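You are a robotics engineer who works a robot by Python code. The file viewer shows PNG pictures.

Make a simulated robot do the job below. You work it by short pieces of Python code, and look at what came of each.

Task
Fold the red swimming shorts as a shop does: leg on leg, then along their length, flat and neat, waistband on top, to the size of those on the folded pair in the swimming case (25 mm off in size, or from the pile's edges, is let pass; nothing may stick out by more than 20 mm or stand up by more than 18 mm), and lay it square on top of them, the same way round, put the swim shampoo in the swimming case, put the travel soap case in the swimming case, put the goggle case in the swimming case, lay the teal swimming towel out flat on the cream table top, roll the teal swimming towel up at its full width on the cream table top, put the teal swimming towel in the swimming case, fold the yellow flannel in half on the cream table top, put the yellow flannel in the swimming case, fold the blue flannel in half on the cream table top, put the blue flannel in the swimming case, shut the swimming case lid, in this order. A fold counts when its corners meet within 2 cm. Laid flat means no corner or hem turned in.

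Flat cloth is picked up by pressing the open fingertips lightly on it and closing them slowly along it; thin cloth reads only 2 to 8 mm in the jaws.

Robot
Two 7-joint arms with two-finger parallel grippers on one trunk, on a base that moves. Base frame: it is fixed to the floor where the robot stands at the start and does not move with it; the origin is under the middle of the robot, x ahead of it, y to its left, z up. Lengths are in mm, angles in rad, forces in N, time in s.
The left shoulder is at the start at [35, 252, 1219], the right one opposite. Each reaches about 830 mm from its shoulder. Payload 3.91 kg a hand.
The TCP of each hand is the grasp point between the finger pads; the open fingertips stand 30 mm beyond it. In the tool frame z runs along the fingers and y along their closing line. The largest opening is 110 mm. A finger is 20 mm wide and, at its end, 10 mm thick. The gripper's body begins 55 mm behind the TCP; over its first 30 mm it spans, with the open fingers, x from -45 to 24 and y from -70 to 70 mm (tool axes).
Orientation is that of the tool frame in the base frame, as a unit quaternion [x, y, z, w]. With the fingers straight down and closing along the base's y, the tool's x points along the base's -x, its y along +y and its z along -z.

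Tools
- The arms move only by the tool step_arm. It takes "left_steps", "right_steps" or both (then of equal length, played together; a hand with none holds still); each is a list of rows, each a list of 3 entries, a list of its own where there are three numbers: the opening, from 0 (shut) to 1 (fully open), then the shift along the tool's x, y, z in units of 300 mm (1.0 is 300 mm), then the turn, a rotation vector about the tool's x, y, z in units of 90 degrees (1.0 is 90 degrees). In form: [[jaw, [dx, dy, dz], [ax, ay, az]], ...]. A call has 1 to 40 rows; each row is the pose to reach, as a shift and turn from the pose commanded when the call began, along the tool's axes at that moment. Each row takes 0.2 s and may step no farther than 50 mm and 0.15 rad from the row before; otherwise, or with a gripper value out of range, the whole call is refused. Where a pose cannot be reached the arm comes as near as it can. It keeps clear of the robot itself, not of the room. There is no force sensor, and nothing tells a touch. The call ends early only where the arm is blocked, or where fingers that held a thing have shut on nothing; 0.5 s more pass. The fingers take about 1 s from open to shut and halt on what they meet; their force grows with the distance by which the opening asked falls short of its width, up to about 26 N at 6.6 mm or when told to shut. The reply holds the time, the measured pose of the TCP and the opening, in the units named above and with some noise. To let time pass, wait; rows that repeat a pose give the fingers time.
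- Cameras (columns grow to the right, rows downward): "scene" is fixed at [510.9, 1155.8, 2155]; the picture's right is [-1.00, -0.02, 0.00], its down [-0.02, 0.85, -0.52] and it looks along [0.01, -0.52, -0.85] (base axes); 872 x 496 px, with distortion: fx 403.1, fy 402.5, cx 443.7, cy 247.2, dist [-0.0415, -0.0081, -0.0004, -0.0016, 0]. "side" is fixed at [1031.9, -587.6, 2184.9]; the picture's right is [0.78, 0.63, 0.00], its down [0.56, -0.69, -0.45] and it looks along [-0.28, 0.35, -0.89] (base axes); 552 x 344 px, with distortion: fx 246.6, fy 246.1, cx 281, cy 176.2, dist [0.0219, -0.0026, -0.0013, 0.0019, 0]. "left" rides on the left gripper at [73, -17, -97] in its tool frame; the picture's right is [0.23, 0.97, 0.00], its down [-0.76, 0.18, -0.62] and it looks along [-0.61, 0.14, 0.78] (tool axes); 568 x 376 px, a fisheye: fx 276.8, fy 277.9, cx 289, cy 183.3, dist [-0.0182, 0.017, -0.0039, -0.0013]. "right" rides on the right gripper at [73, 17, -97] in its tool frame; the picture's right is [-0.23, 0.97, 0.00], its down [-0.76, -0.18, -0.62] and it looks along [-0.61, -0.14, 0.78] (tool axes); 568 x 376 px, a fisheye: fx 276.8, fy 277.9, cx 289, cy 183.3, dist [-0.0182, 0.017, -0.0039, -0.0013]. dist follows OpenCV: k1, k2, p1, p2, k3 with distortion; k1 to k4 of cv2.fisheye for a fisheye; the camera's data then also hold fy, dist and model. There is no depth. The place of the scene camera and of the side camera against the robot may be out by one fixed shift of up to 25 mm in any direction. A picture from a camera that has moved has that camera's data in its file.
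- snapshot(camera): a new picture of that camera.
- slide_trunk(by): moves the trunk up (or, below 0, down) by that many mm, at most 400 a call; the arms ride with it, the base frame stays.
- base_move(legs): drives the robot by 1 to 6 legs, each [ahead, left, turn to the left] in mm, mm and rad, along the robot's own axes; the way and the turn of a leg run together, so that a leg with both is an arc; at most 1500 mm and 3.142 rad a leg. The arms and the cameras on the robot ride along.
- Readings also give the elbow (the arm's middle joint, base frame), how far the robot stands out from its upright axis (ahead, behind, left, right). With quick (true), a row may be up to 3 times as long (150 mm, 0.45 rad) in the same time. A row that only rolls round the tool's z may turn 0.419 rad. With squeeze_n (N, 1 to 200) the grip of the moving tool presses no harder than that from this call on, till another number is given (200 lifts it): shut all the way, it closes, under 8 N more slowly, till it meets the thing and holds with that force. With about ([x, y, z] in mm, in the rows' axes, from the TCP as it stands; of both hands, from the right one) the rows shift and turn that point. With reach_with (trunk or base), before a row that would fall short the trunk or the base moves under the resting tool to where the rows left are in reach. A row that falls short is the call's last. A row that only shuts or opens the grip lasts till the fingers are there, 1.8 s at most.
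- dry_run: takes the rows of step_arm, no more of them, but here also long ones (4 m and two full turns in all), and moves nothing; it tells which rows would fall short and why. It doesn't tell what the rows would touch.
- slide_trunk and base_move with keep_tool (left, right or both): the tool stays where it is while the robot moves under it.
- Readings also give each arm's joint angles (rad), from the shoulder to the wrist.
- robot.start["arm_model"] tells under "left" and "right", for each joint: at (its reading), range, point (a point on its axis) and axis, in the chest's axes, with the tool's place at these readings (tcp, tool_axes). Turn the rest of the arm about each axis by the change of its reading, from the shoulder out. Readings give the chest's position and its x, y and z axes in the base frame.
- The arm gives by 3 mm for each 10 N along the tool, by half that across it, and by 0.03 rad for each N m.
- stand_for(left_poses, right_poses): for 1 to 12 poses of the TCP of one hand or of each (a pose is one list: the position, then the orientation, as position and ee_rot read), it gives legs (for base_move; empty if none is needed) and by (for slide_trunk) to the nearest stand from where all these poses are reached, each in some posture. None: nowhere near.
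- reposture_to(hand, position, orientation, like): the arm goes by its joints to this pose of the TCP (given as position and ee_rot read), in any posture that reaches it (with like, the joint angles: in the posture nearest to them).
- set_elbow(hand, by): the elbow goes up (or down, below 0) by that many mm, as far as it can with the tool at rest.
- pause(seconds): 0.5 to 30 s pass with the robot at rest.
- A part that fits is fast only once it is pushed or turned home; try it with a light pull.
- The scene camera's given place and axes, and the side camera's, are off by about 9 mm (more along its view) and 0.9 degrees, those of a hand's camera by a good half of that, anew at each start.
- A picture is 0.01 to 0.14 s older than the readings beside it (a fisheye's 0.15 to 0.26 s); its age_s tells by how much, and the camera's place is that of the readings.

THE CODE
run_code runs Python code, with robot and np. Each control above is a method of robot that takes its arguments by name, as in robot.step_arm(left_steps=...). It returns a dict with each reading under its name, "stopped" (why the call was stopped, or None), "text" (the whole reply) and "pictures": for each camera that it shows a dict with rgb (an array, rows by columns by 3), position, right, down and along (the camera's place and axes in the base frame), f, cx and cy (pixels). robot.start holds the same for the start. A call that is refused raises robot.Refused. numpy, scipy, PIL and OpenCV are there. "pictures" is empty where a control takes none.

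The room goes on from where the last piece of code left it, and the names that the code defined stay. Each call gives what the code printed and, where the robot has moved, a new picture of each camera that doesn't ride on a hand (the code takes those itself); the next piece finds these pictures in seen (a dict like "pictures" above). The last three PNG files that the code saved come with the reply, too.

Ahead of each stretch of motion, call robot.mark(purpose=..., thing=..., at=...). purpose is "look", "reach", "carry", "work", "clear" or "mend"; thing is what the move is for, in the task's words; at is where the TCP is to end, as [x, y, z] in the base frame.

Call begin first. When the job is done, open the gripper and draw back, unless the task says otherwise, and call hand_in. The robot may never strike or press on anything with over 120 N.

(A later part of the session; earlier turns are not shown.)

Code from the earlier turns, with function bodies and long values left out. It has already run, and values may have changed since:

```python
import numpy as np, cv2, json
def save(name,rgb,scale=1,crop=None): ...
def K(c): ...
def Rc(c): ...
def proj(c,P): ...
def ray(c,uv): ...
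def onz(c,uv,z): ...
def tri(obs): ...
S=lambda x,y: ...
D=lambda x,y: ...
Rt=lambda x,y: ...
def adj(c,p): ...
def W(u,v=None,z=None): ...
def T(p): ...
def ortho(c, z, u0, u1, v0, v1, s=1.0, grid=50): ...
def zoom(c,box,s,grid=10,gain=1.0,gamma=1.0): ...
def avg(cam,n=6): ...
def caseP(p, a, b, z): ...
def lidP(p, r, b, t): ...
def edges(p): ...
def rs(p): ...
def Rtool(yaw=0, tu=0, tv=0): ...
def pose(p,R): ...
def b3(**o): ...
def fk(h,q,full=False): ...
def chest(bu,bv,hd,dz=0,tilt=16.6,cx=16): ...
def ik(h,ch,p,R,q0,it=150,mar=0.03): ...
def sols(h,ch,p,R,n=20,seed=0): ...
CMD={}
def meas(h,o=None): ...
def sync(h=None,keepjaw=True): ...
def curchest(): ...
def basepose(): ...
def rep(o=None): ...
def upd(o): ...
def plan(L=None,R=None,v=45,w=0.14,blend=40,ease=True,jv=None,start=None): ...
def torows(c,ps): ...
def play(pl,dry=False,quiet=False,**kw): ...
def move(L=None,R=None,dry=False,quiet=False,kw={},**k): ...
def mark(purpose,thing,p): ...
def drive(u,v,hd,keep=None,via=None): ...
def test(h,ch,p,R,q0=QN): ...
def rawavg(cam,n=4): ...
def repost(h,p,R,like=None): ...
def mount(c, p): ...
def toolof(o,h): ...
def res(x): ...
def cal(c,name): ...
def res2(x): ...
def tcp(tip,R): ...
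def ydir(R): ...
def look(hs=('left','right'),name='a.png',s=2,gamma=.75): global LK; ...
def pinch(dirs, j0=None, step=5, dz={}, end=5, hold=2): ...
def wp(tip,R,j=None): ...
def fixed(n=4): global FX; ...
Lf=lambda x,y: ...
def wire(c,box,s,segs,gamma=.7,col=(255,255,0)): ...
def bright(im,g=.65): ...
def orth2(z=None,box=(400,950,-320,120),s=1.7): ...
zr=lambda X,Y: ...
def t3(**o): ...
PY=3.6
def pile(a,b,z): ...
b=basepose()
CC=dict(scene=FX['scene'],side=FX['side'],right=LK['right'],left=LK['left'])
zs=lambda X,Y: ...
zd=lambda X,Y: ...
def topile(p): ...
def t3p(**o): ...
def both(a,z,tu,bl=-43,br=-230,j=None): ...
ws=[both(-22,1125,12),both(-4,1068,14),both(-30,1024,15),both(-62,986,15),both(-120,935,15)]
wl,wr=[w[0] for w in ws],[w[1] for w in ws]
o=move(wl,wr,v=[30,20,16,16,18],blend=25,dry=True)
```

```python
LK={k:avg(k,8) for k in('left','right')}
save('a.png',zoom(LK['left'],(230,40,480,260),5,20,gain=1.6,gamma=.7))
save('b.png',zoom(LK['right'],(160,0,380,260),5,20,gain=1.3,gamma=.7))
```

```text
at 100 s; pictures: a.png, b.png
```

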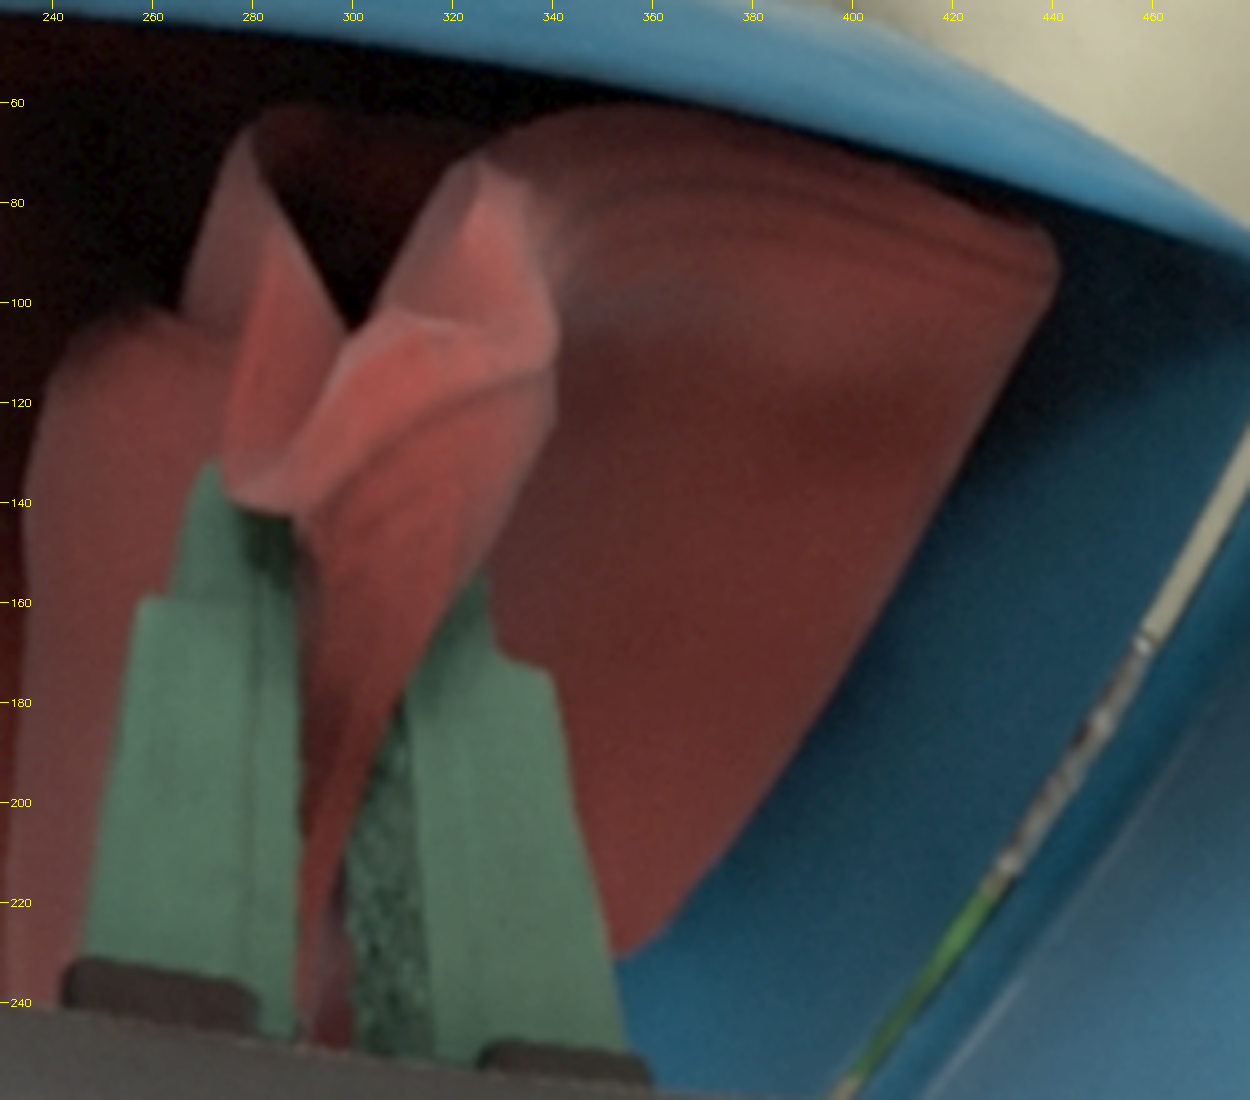

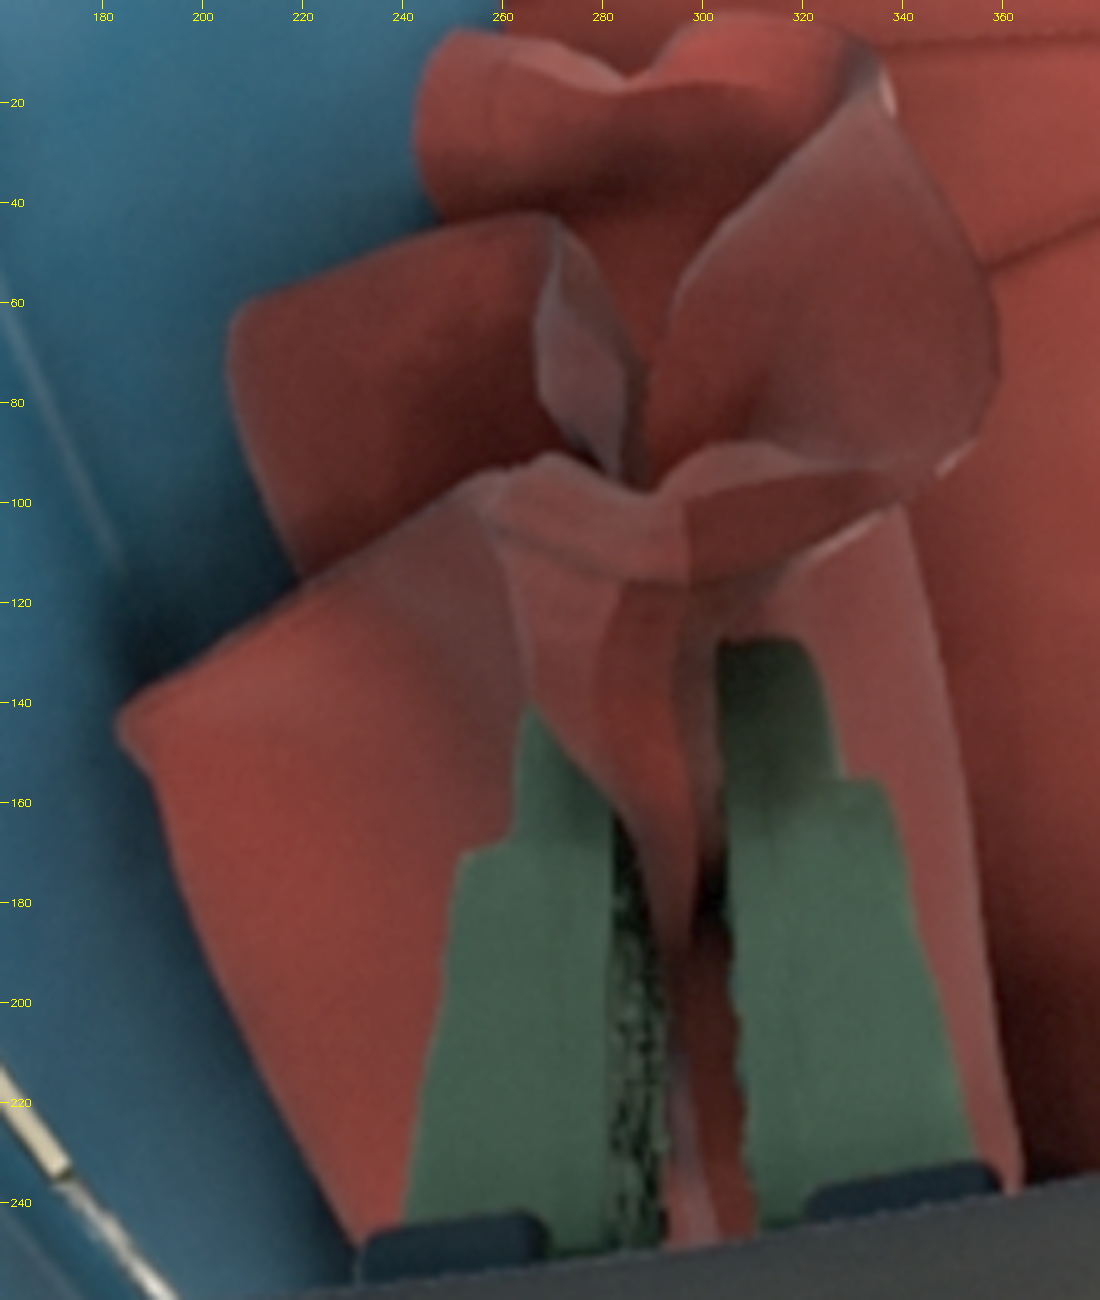

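```python
ws=[both(-70,1020,8),both(-10,1095,0),both(25,1100,-5)]
wl,wr=[w[0] for w in ws],[w[1] for w in ws]
o=move(wl,wr,v=[30,28,14],blend=30,dry=True)
if 'every row' in o['text']:
    mark('mend','red swimming shorts',wl[-1][0])
    move(wl,wr,v=[30,28,14],blend=30)
    look();fixed(4)
    save('b.png',zoom(FX['scene'],(320,30,480,190),7,grid=20,gamma=.65))
    save('c.png',zoom(FX['side'],(240,150,350,250),10,grid=20,gamma=.65))
```

```text
DRY 11 rows: every row is in reach
t 102.9 stopped: None base [ 258.2 -365.5   -7.7] chest z 1223.9
  left [ 816.  -337.7 1129.4] err [-0.3 -1.4 -0.5] rot 0.3 jaw 7.8 q [ 1.98  0.33 -1.45  1.24  1.71 -1.8  -0.43] elb [ 662.  -88. 1261.]
  right [ 828.2 -523.2 1129.8] err [ 0.2 -0.3 -0.1] rot 0.4 jaw 8.4 q [ 1.99  0.15 -1.47  0.93  1.67 -1.81 -0.96] elb [ 587. -685. 1265.]
at 105 s; pictures: scene, side, a.png, b.png, c.png
```

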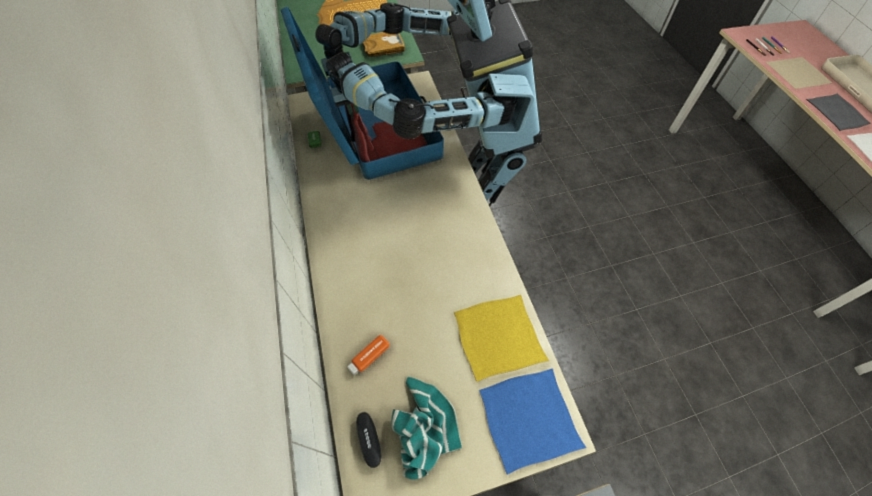

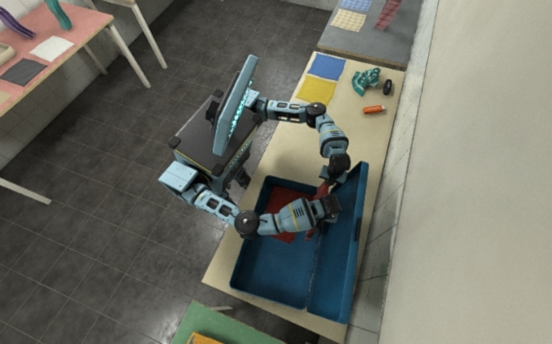

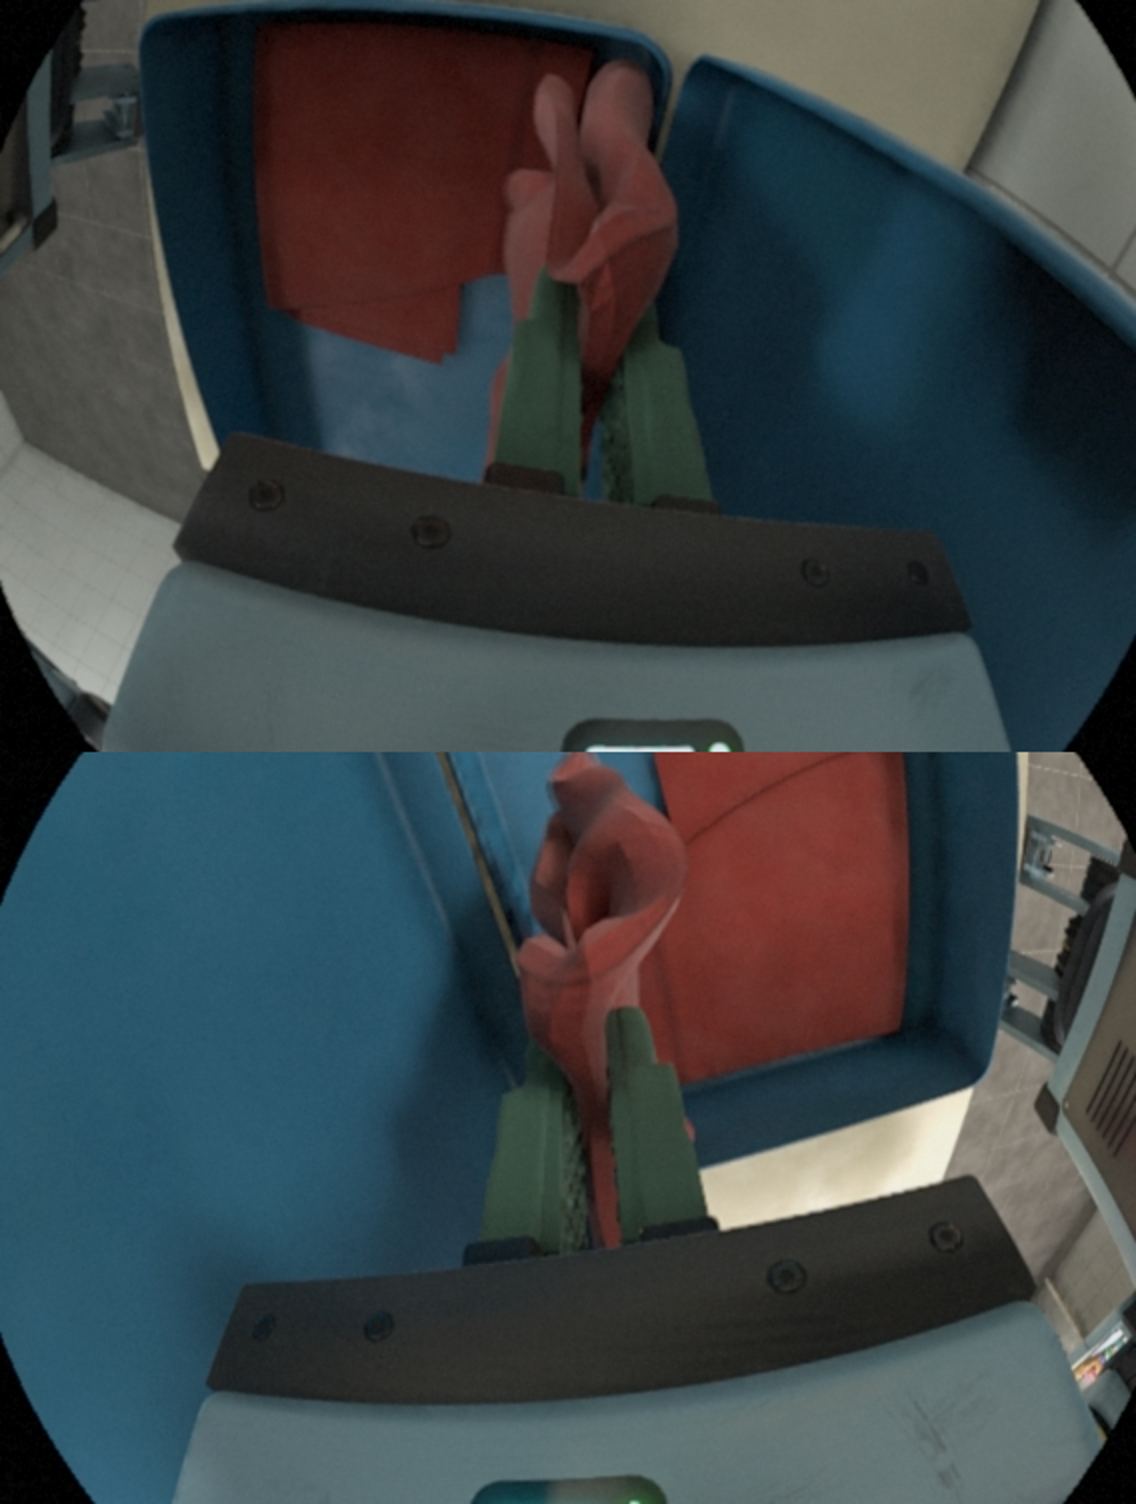

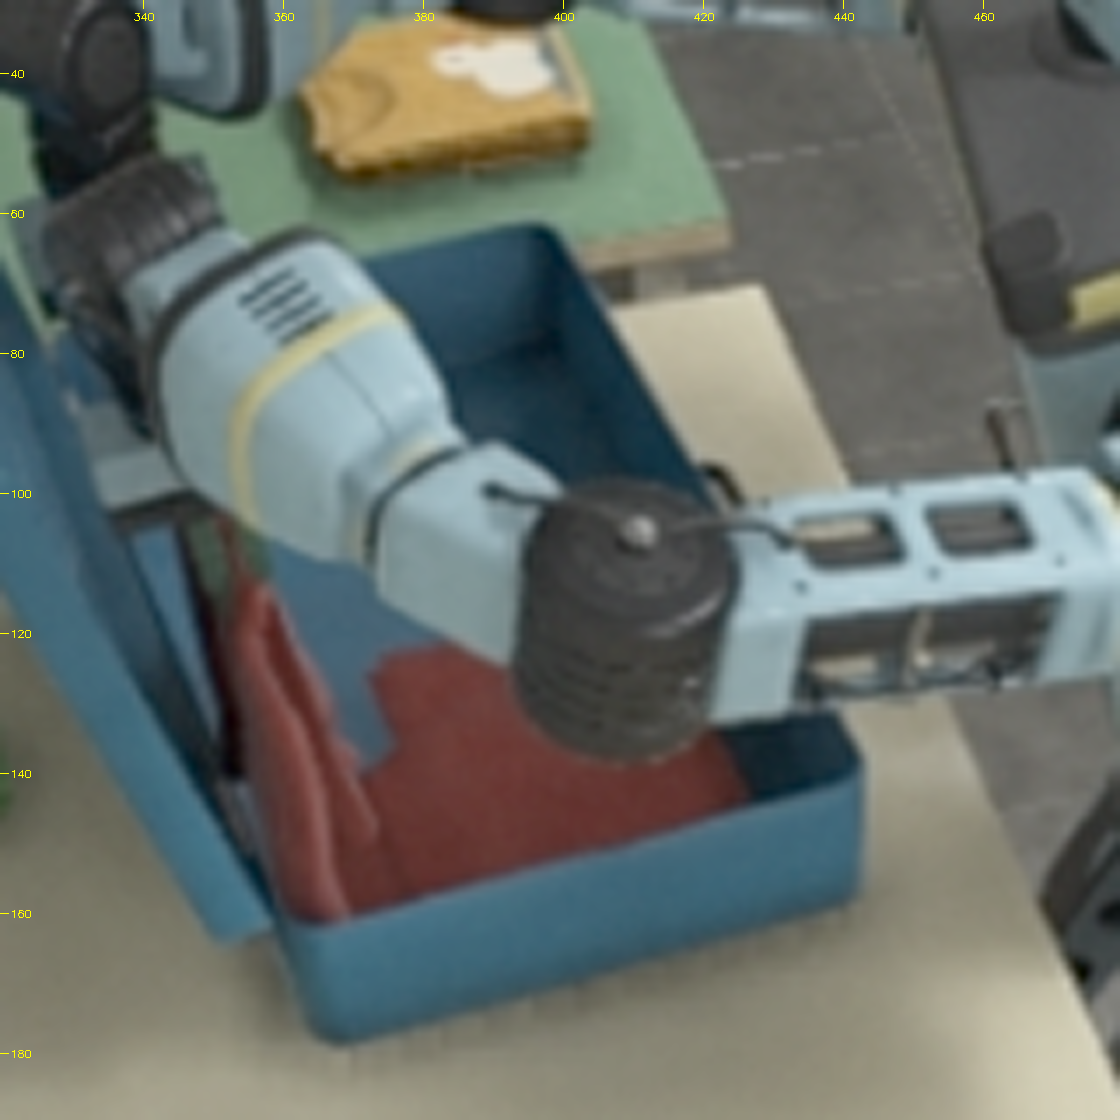

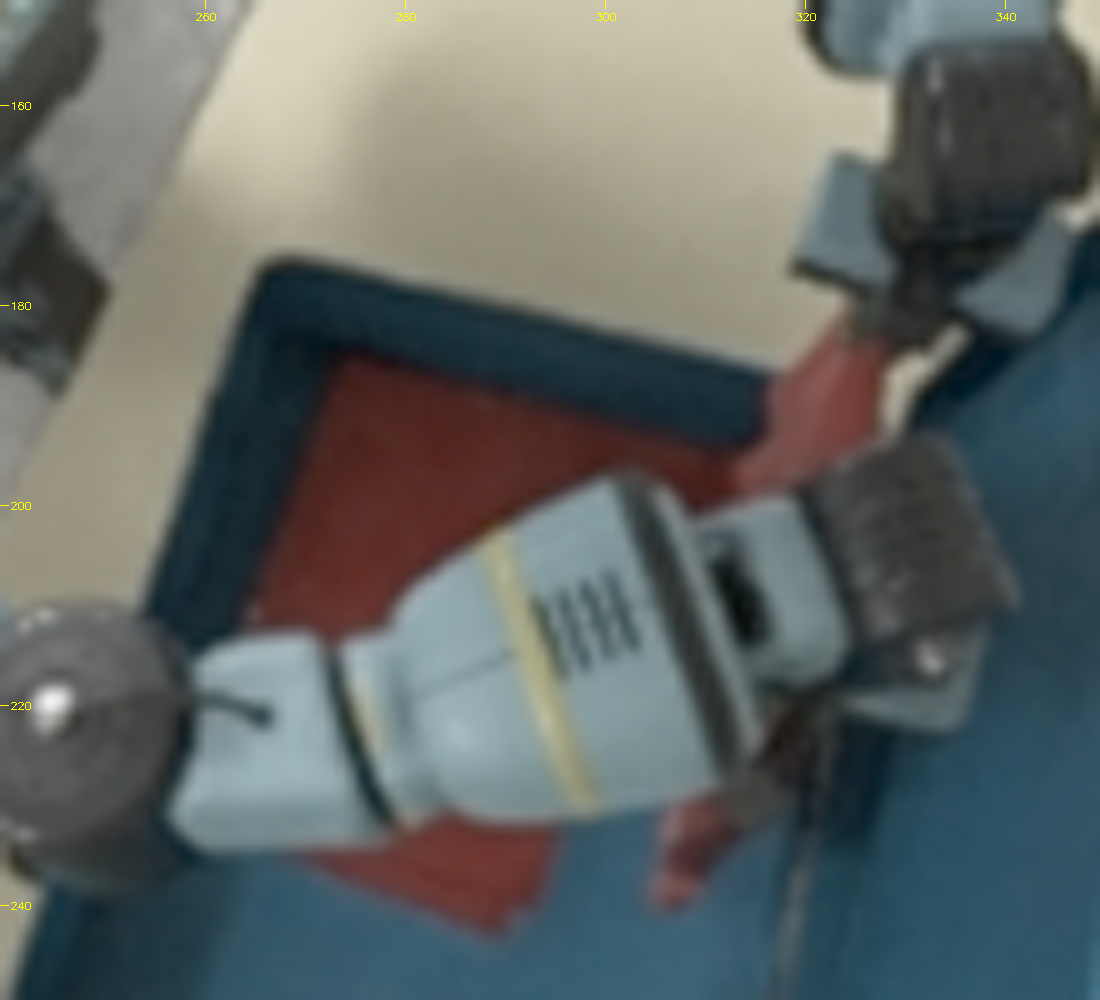

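```python
def both(a,z,tu,dzr=0,bl=-43,br=-230,j=None,dar=0):
    return wp(pile(a,bl,z),Rtool(-90+PY,tu),j),wp(pile(a+dar,br,z+dzr),Rtool(90+PY,tu),j)
def go(ws,**k):
    wl,wr=[w[0] for w in ws],[w[1] for w in ws]
    o=move(wl,wr,dry=True,**k)
    if 'every row' in o['text']: move(wl,wr,**k);return True
def caselook():
    global LK
    LK={k:avg(k,4) for k in('left','right')};fixed(4)
    save('a.png',np.vstack([zoom(LK['left'],(100,0,480,250),3,0,gain=1.5,gamma=.7),zoom(LK['right'],(100,0,480,250),3,0,gain=1.2,gamma=.7)]))
    save('b.png',zoom(FX['scene'],(340,90,450,190),10,grid=20,gamma=.65))
    save('c.png',zoom(FX['side'],(240,150,350,250),10,grid=20,gamma=.65))
mark('carry','red swimming shorts',pile(-210,-43,890))
go([both(25,1070,-5,-14),both(-22,1056,-8,-14)],v=[12,18],blend=10)
caselook()
```

```text
DRY 8 rows: every row is in reach
t 106.5 stopped: None base [ 258.2 -365.5   -7.7] chest z 1223.5
  left [ 770.7 -340.8 1085.4] err [-0.3 -1.5 -0.3] rot 0.3 jaw 7.8 q [ 1.92  0.39 -1.48  1.46  1.74 -1.74 -0.28] elb [ 661.  -66. 1237.]
  right [ 783.4 -525.6 1072.1] err [0.7 0.3 0.4] rot 0.2 jaw 8.4 q [ 1.9   0.29 -1.5   1.24  1.68 -1.75 -0.8 ] elb [ 579. -730. 1232.]
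at 108 s; pictures: scene, side, a.png, b.png, c.png
```

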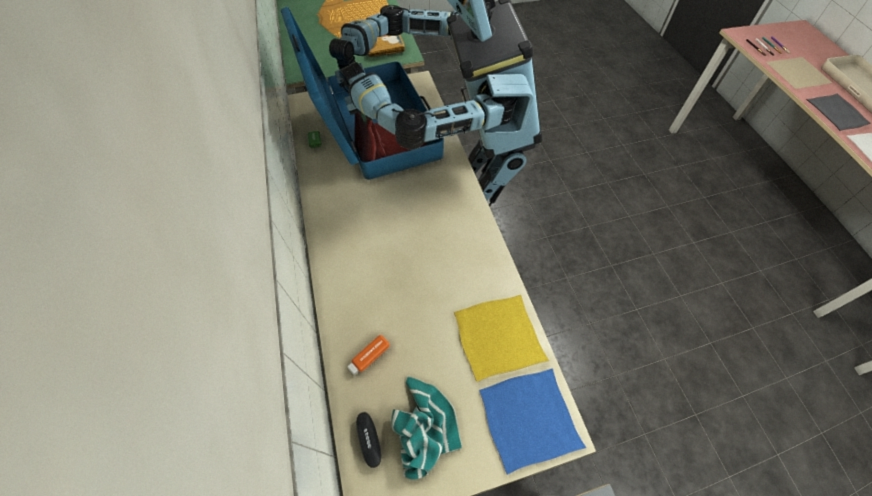

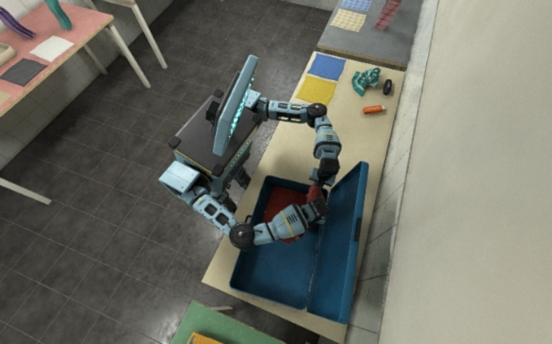

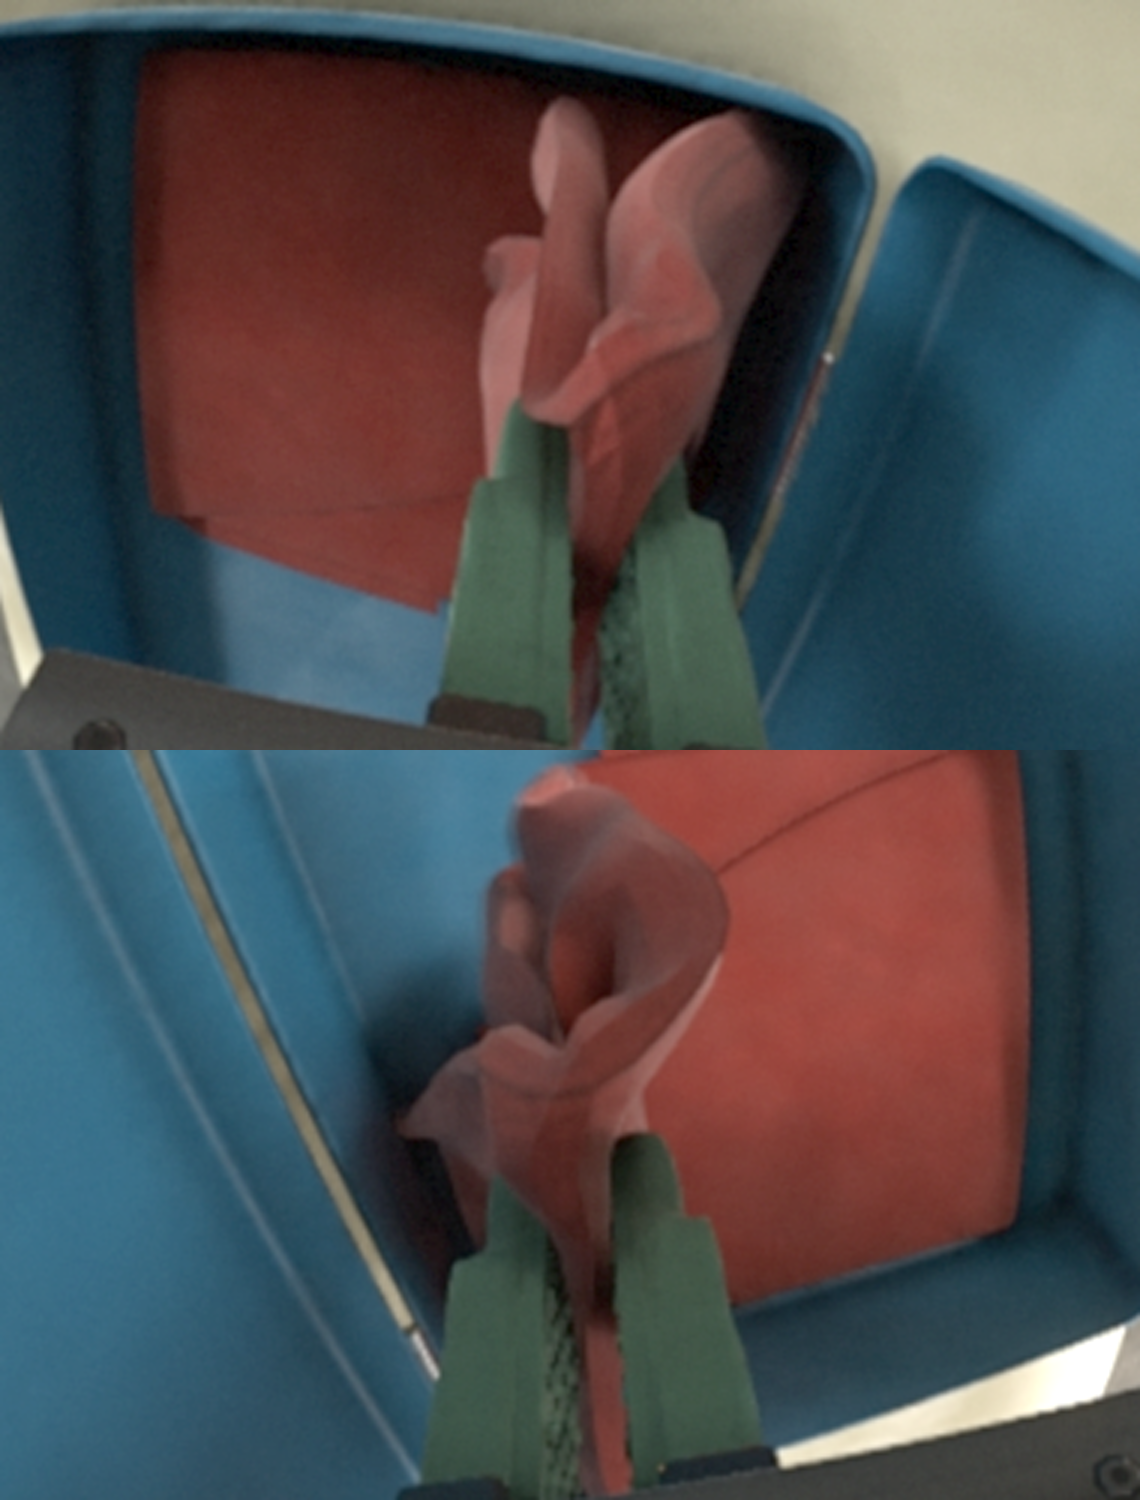

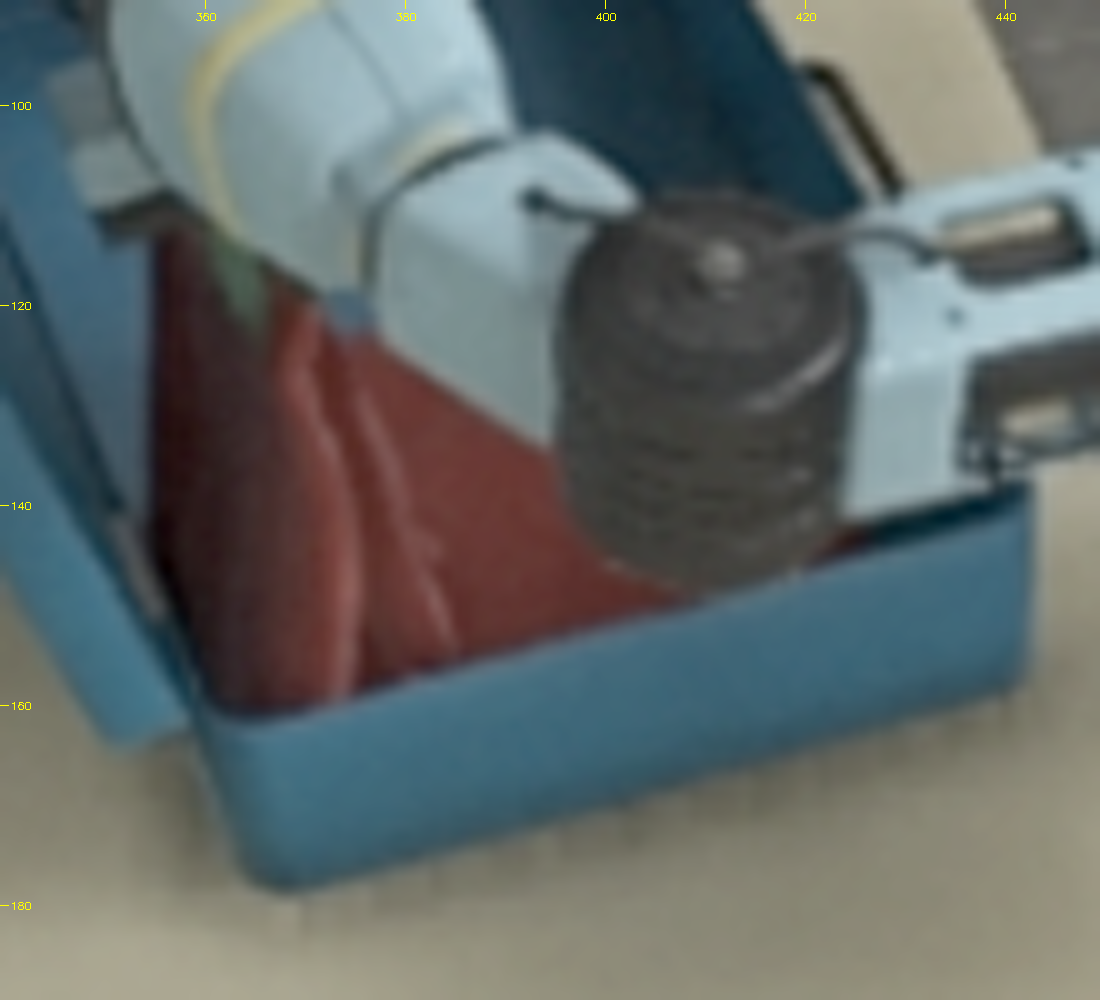

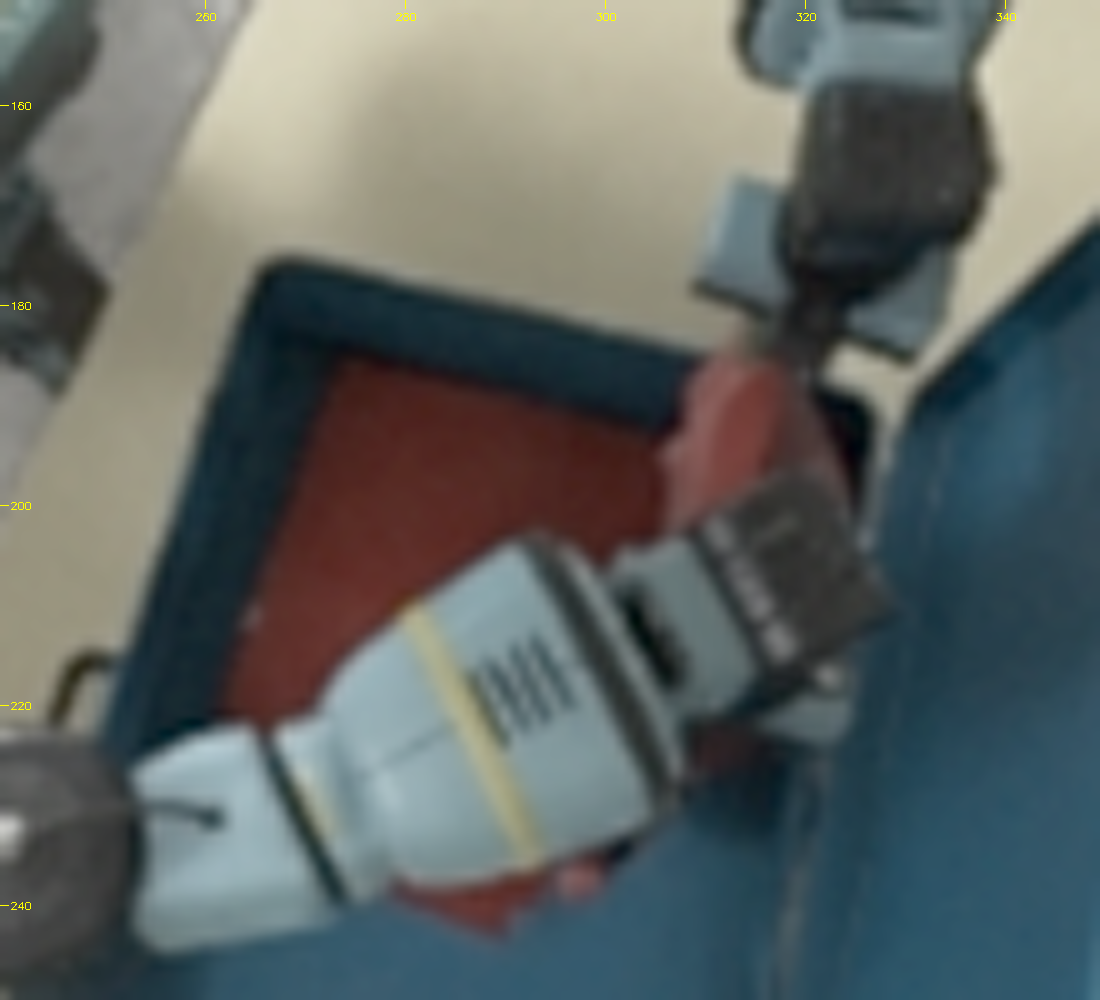

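```python
CC=dict(scene=FX['scene'],side=FX['side'],right=LK['right'],left=LK['left'])
zs=lambda X,Y:np.array([X/10-.5+340,Y/10-.5+90])
zd=lambda X,Y:np.array([X/10-.5+240,Y/10-.5+150])
zl=lambda X,Y:np.array([X/3-.5+100,Y/3-.5])
zr=lambda X,Y:np.array([X/3-.5+100,(Y-750)/3-.5])
print('top hem outer',t3p(right=zr(560,768),side=zd(580,885)))
print('bottom hem inner',t3p(left=zl(565,97),scene=zs(455,655)))
print('bottom hem inner',t3p(left=zl(565,97),side=zd(668,455)))
print('top hem inner',t3p(left=zl(492,250),scene=zs(435,548)))
print(topile(T(onz(CC['left'],[zl(745,110),zl(805,190)],830))),topile(T(onz(CC['right'],[zr(398,1130)],830))))
```

```text
top hem outer (array([ 756.1 , -593.07,  919.05]), array([ -48.56, -295.61,  919.05]), [0.9, 0.2])
bottom hem inner (array([ 728.86, -300.23,  912.38]), array([-57.36,  -1.63, 912.38]), [0.3, 0.1])
bottom hem inner (array([ 719.39, -311.02,  821.48]), array([-67.48, -11.81, 821.48]), [0.4, 0.1])
top hem inner (array([ 722.89, -355.42,  920.64]), array([-66.77, -56.33, 920.64]), [1.7, 0.4])
[[  5.71   3.7  830.  ]
 [ 39.73 -21.48 830.  ]] [[  46.83 -157.99  830.  ]]
at 108 s; pictures: none, as the robot has not moved
```

```python
go([both(-52,996,0,-12)],v=16)
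caselook()
```

```text
DRY 6 rows: every row is in reach
t 109.5 stopped: None base [ 258.2 -365.5   -7.7] chest z 1223.6
  left [ 737.2 -342.7 1026.4] err [ 0.4 -1.5  0.4] rot 0.4 jaw 7.8 q [ 1.85  0.45 -1.55  1.72  1.56 -1.59 -0.11] elb [ 658.  -45. 1213.]
  right [ 749.5 -527.1 1014.5] err [1.  0.7 0.5] rot 0.2 jaw 8.4 q [ 1.83  0.42 -1.56  1.57  1.54 -1.57 -0.63] elb [ 561. -771. 1207.]
at 110 s; pictures: scene, side, a.png, b.png, c.png
```

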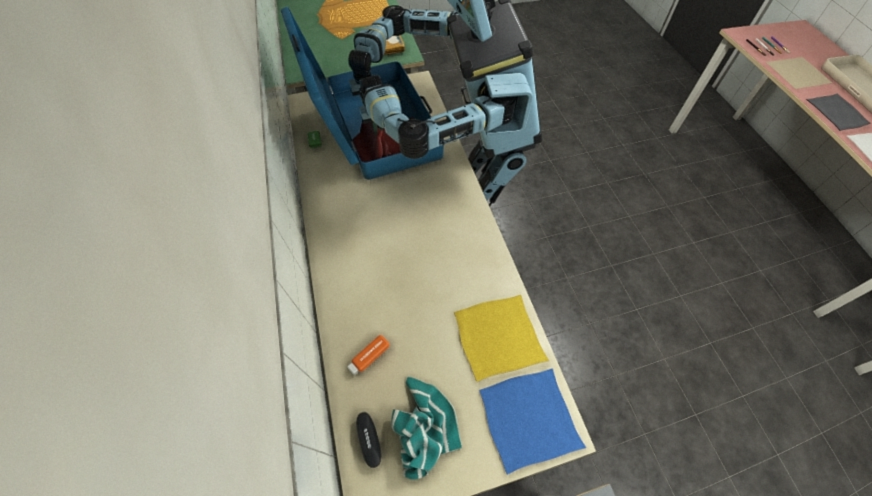

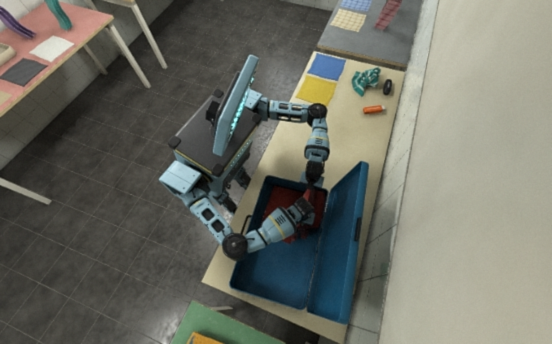

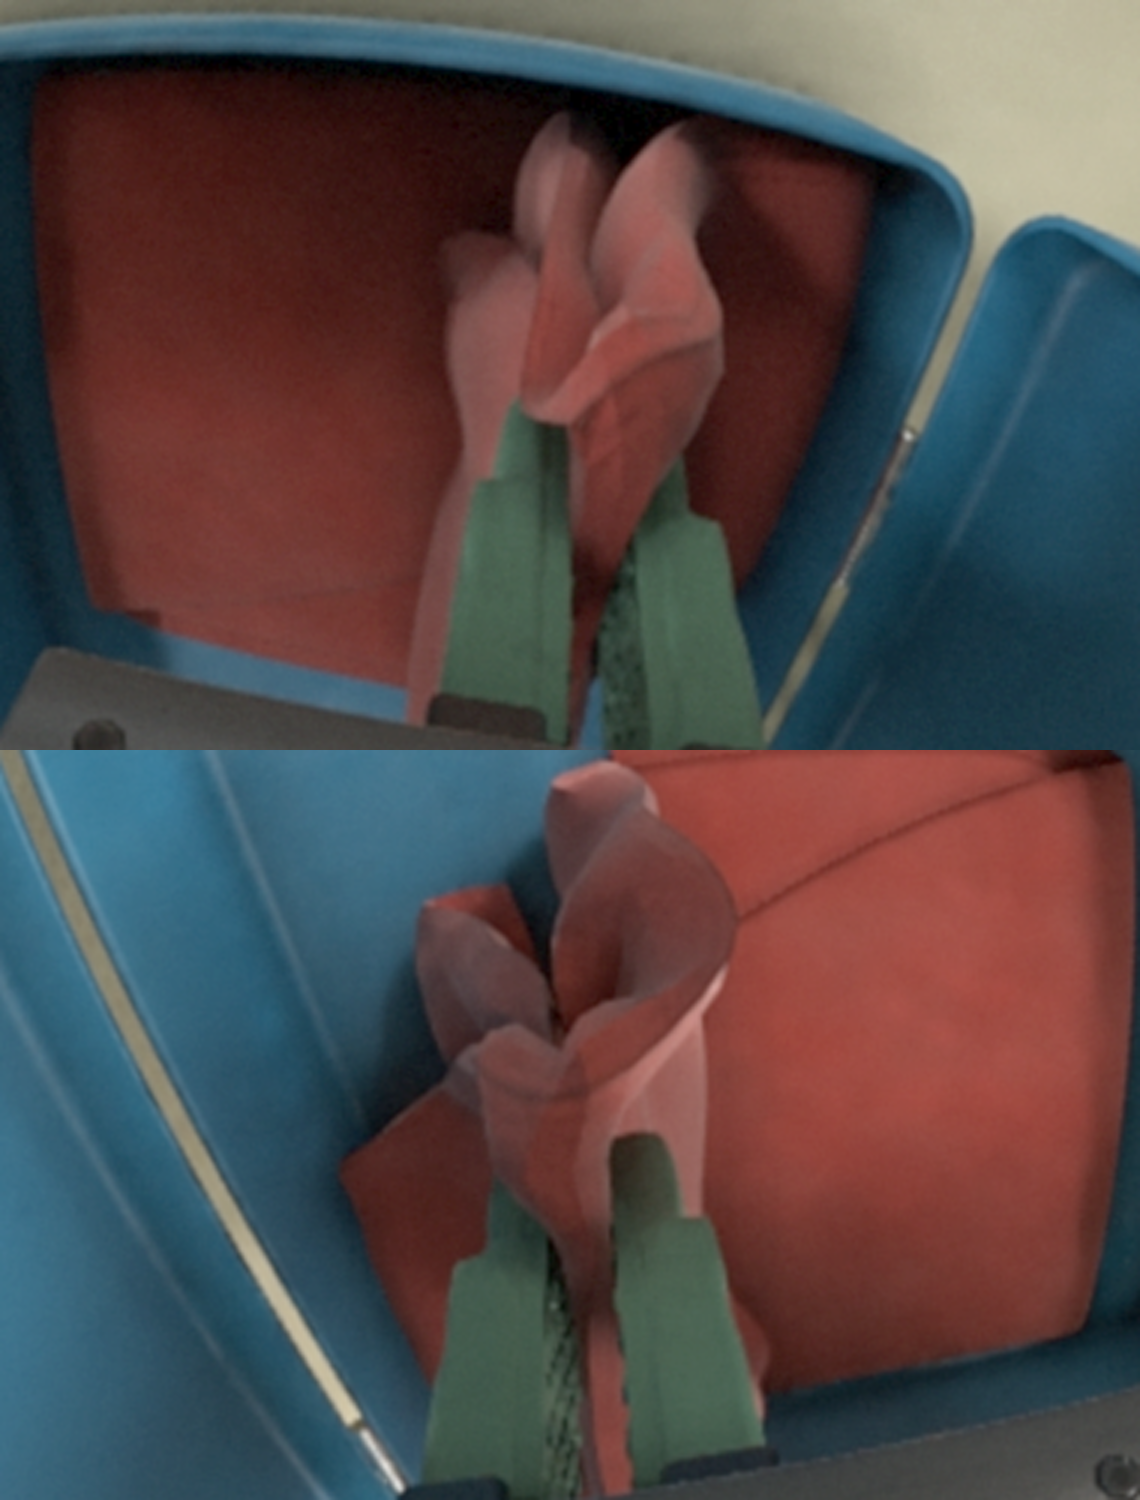

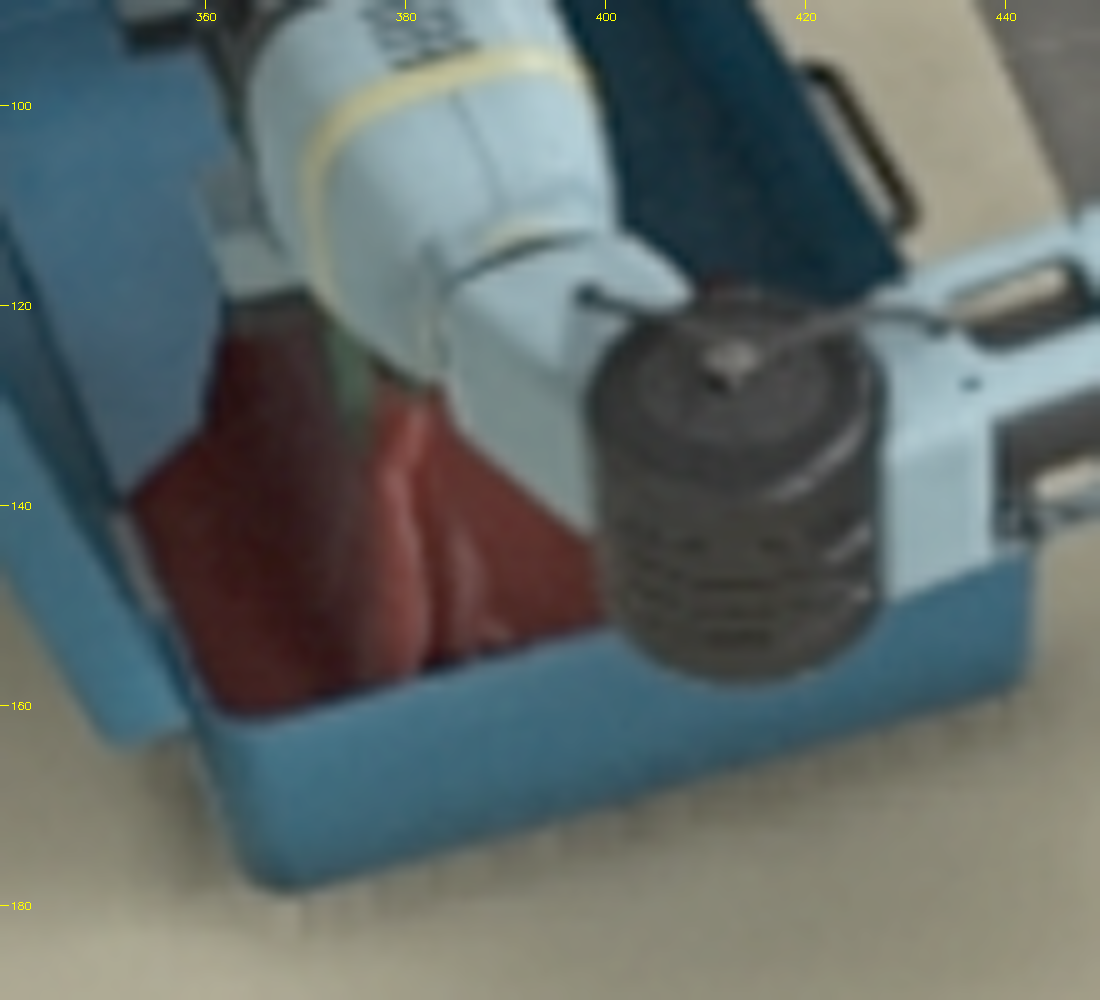

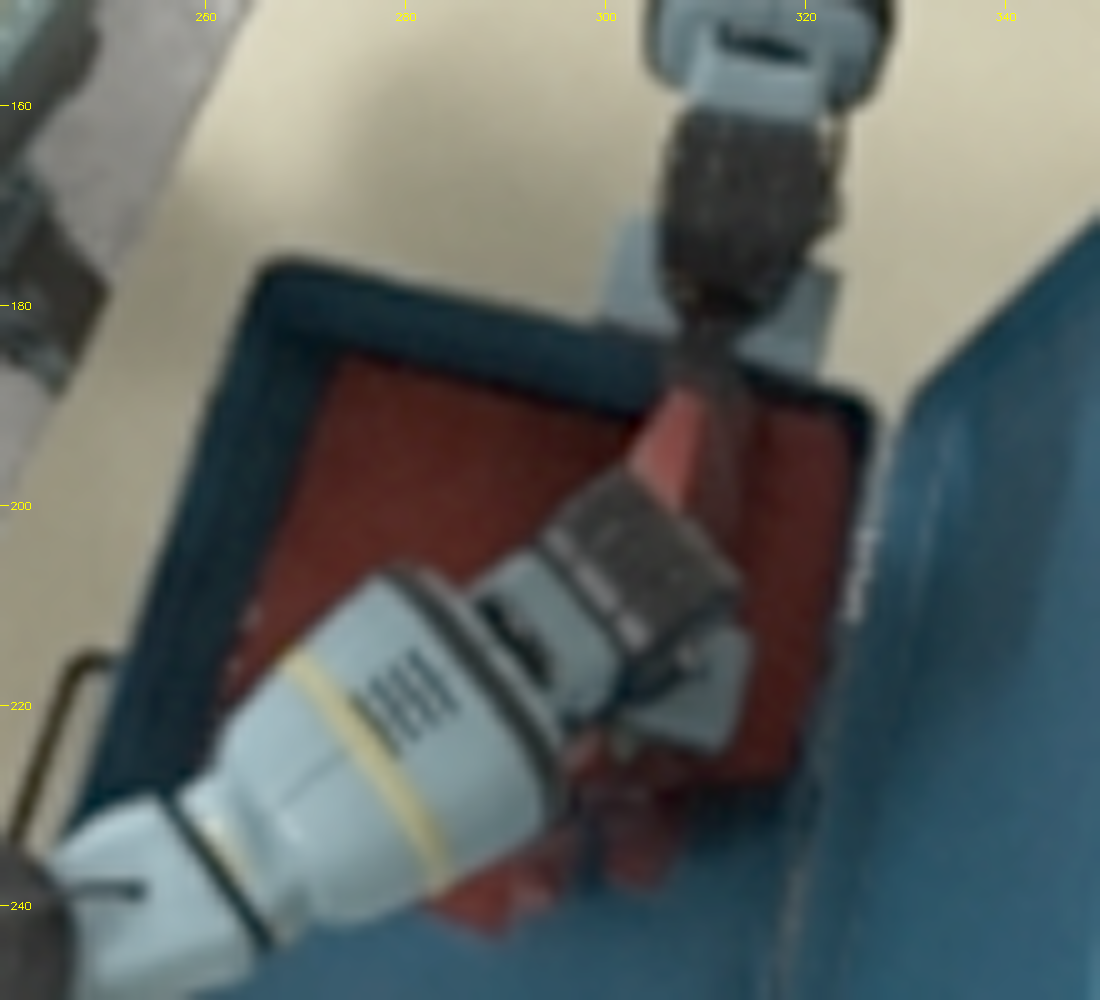

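```python
LK={k:avg(k,12) for k in('left','right')};fixed(12)
save('a.png',zoom(LK['left'],(290,20,430,220),6,20,gain=2.5,gamma=.7))
save('b.png',zoom(LK['right'],(190,20,330,230),6,20,gain=1.8,gamma=.7))
save('c.png',np.hstack([zoom(FX['side'],(295,180,335,245),14,10,gain=1.8,gamma=.8),zoom(FX['scene'],(345,110,395,175),14,10,gain=1.8,gamma=.8)]))
```

```text
at 110 s; pictures: a.png, b.png, c.png
```

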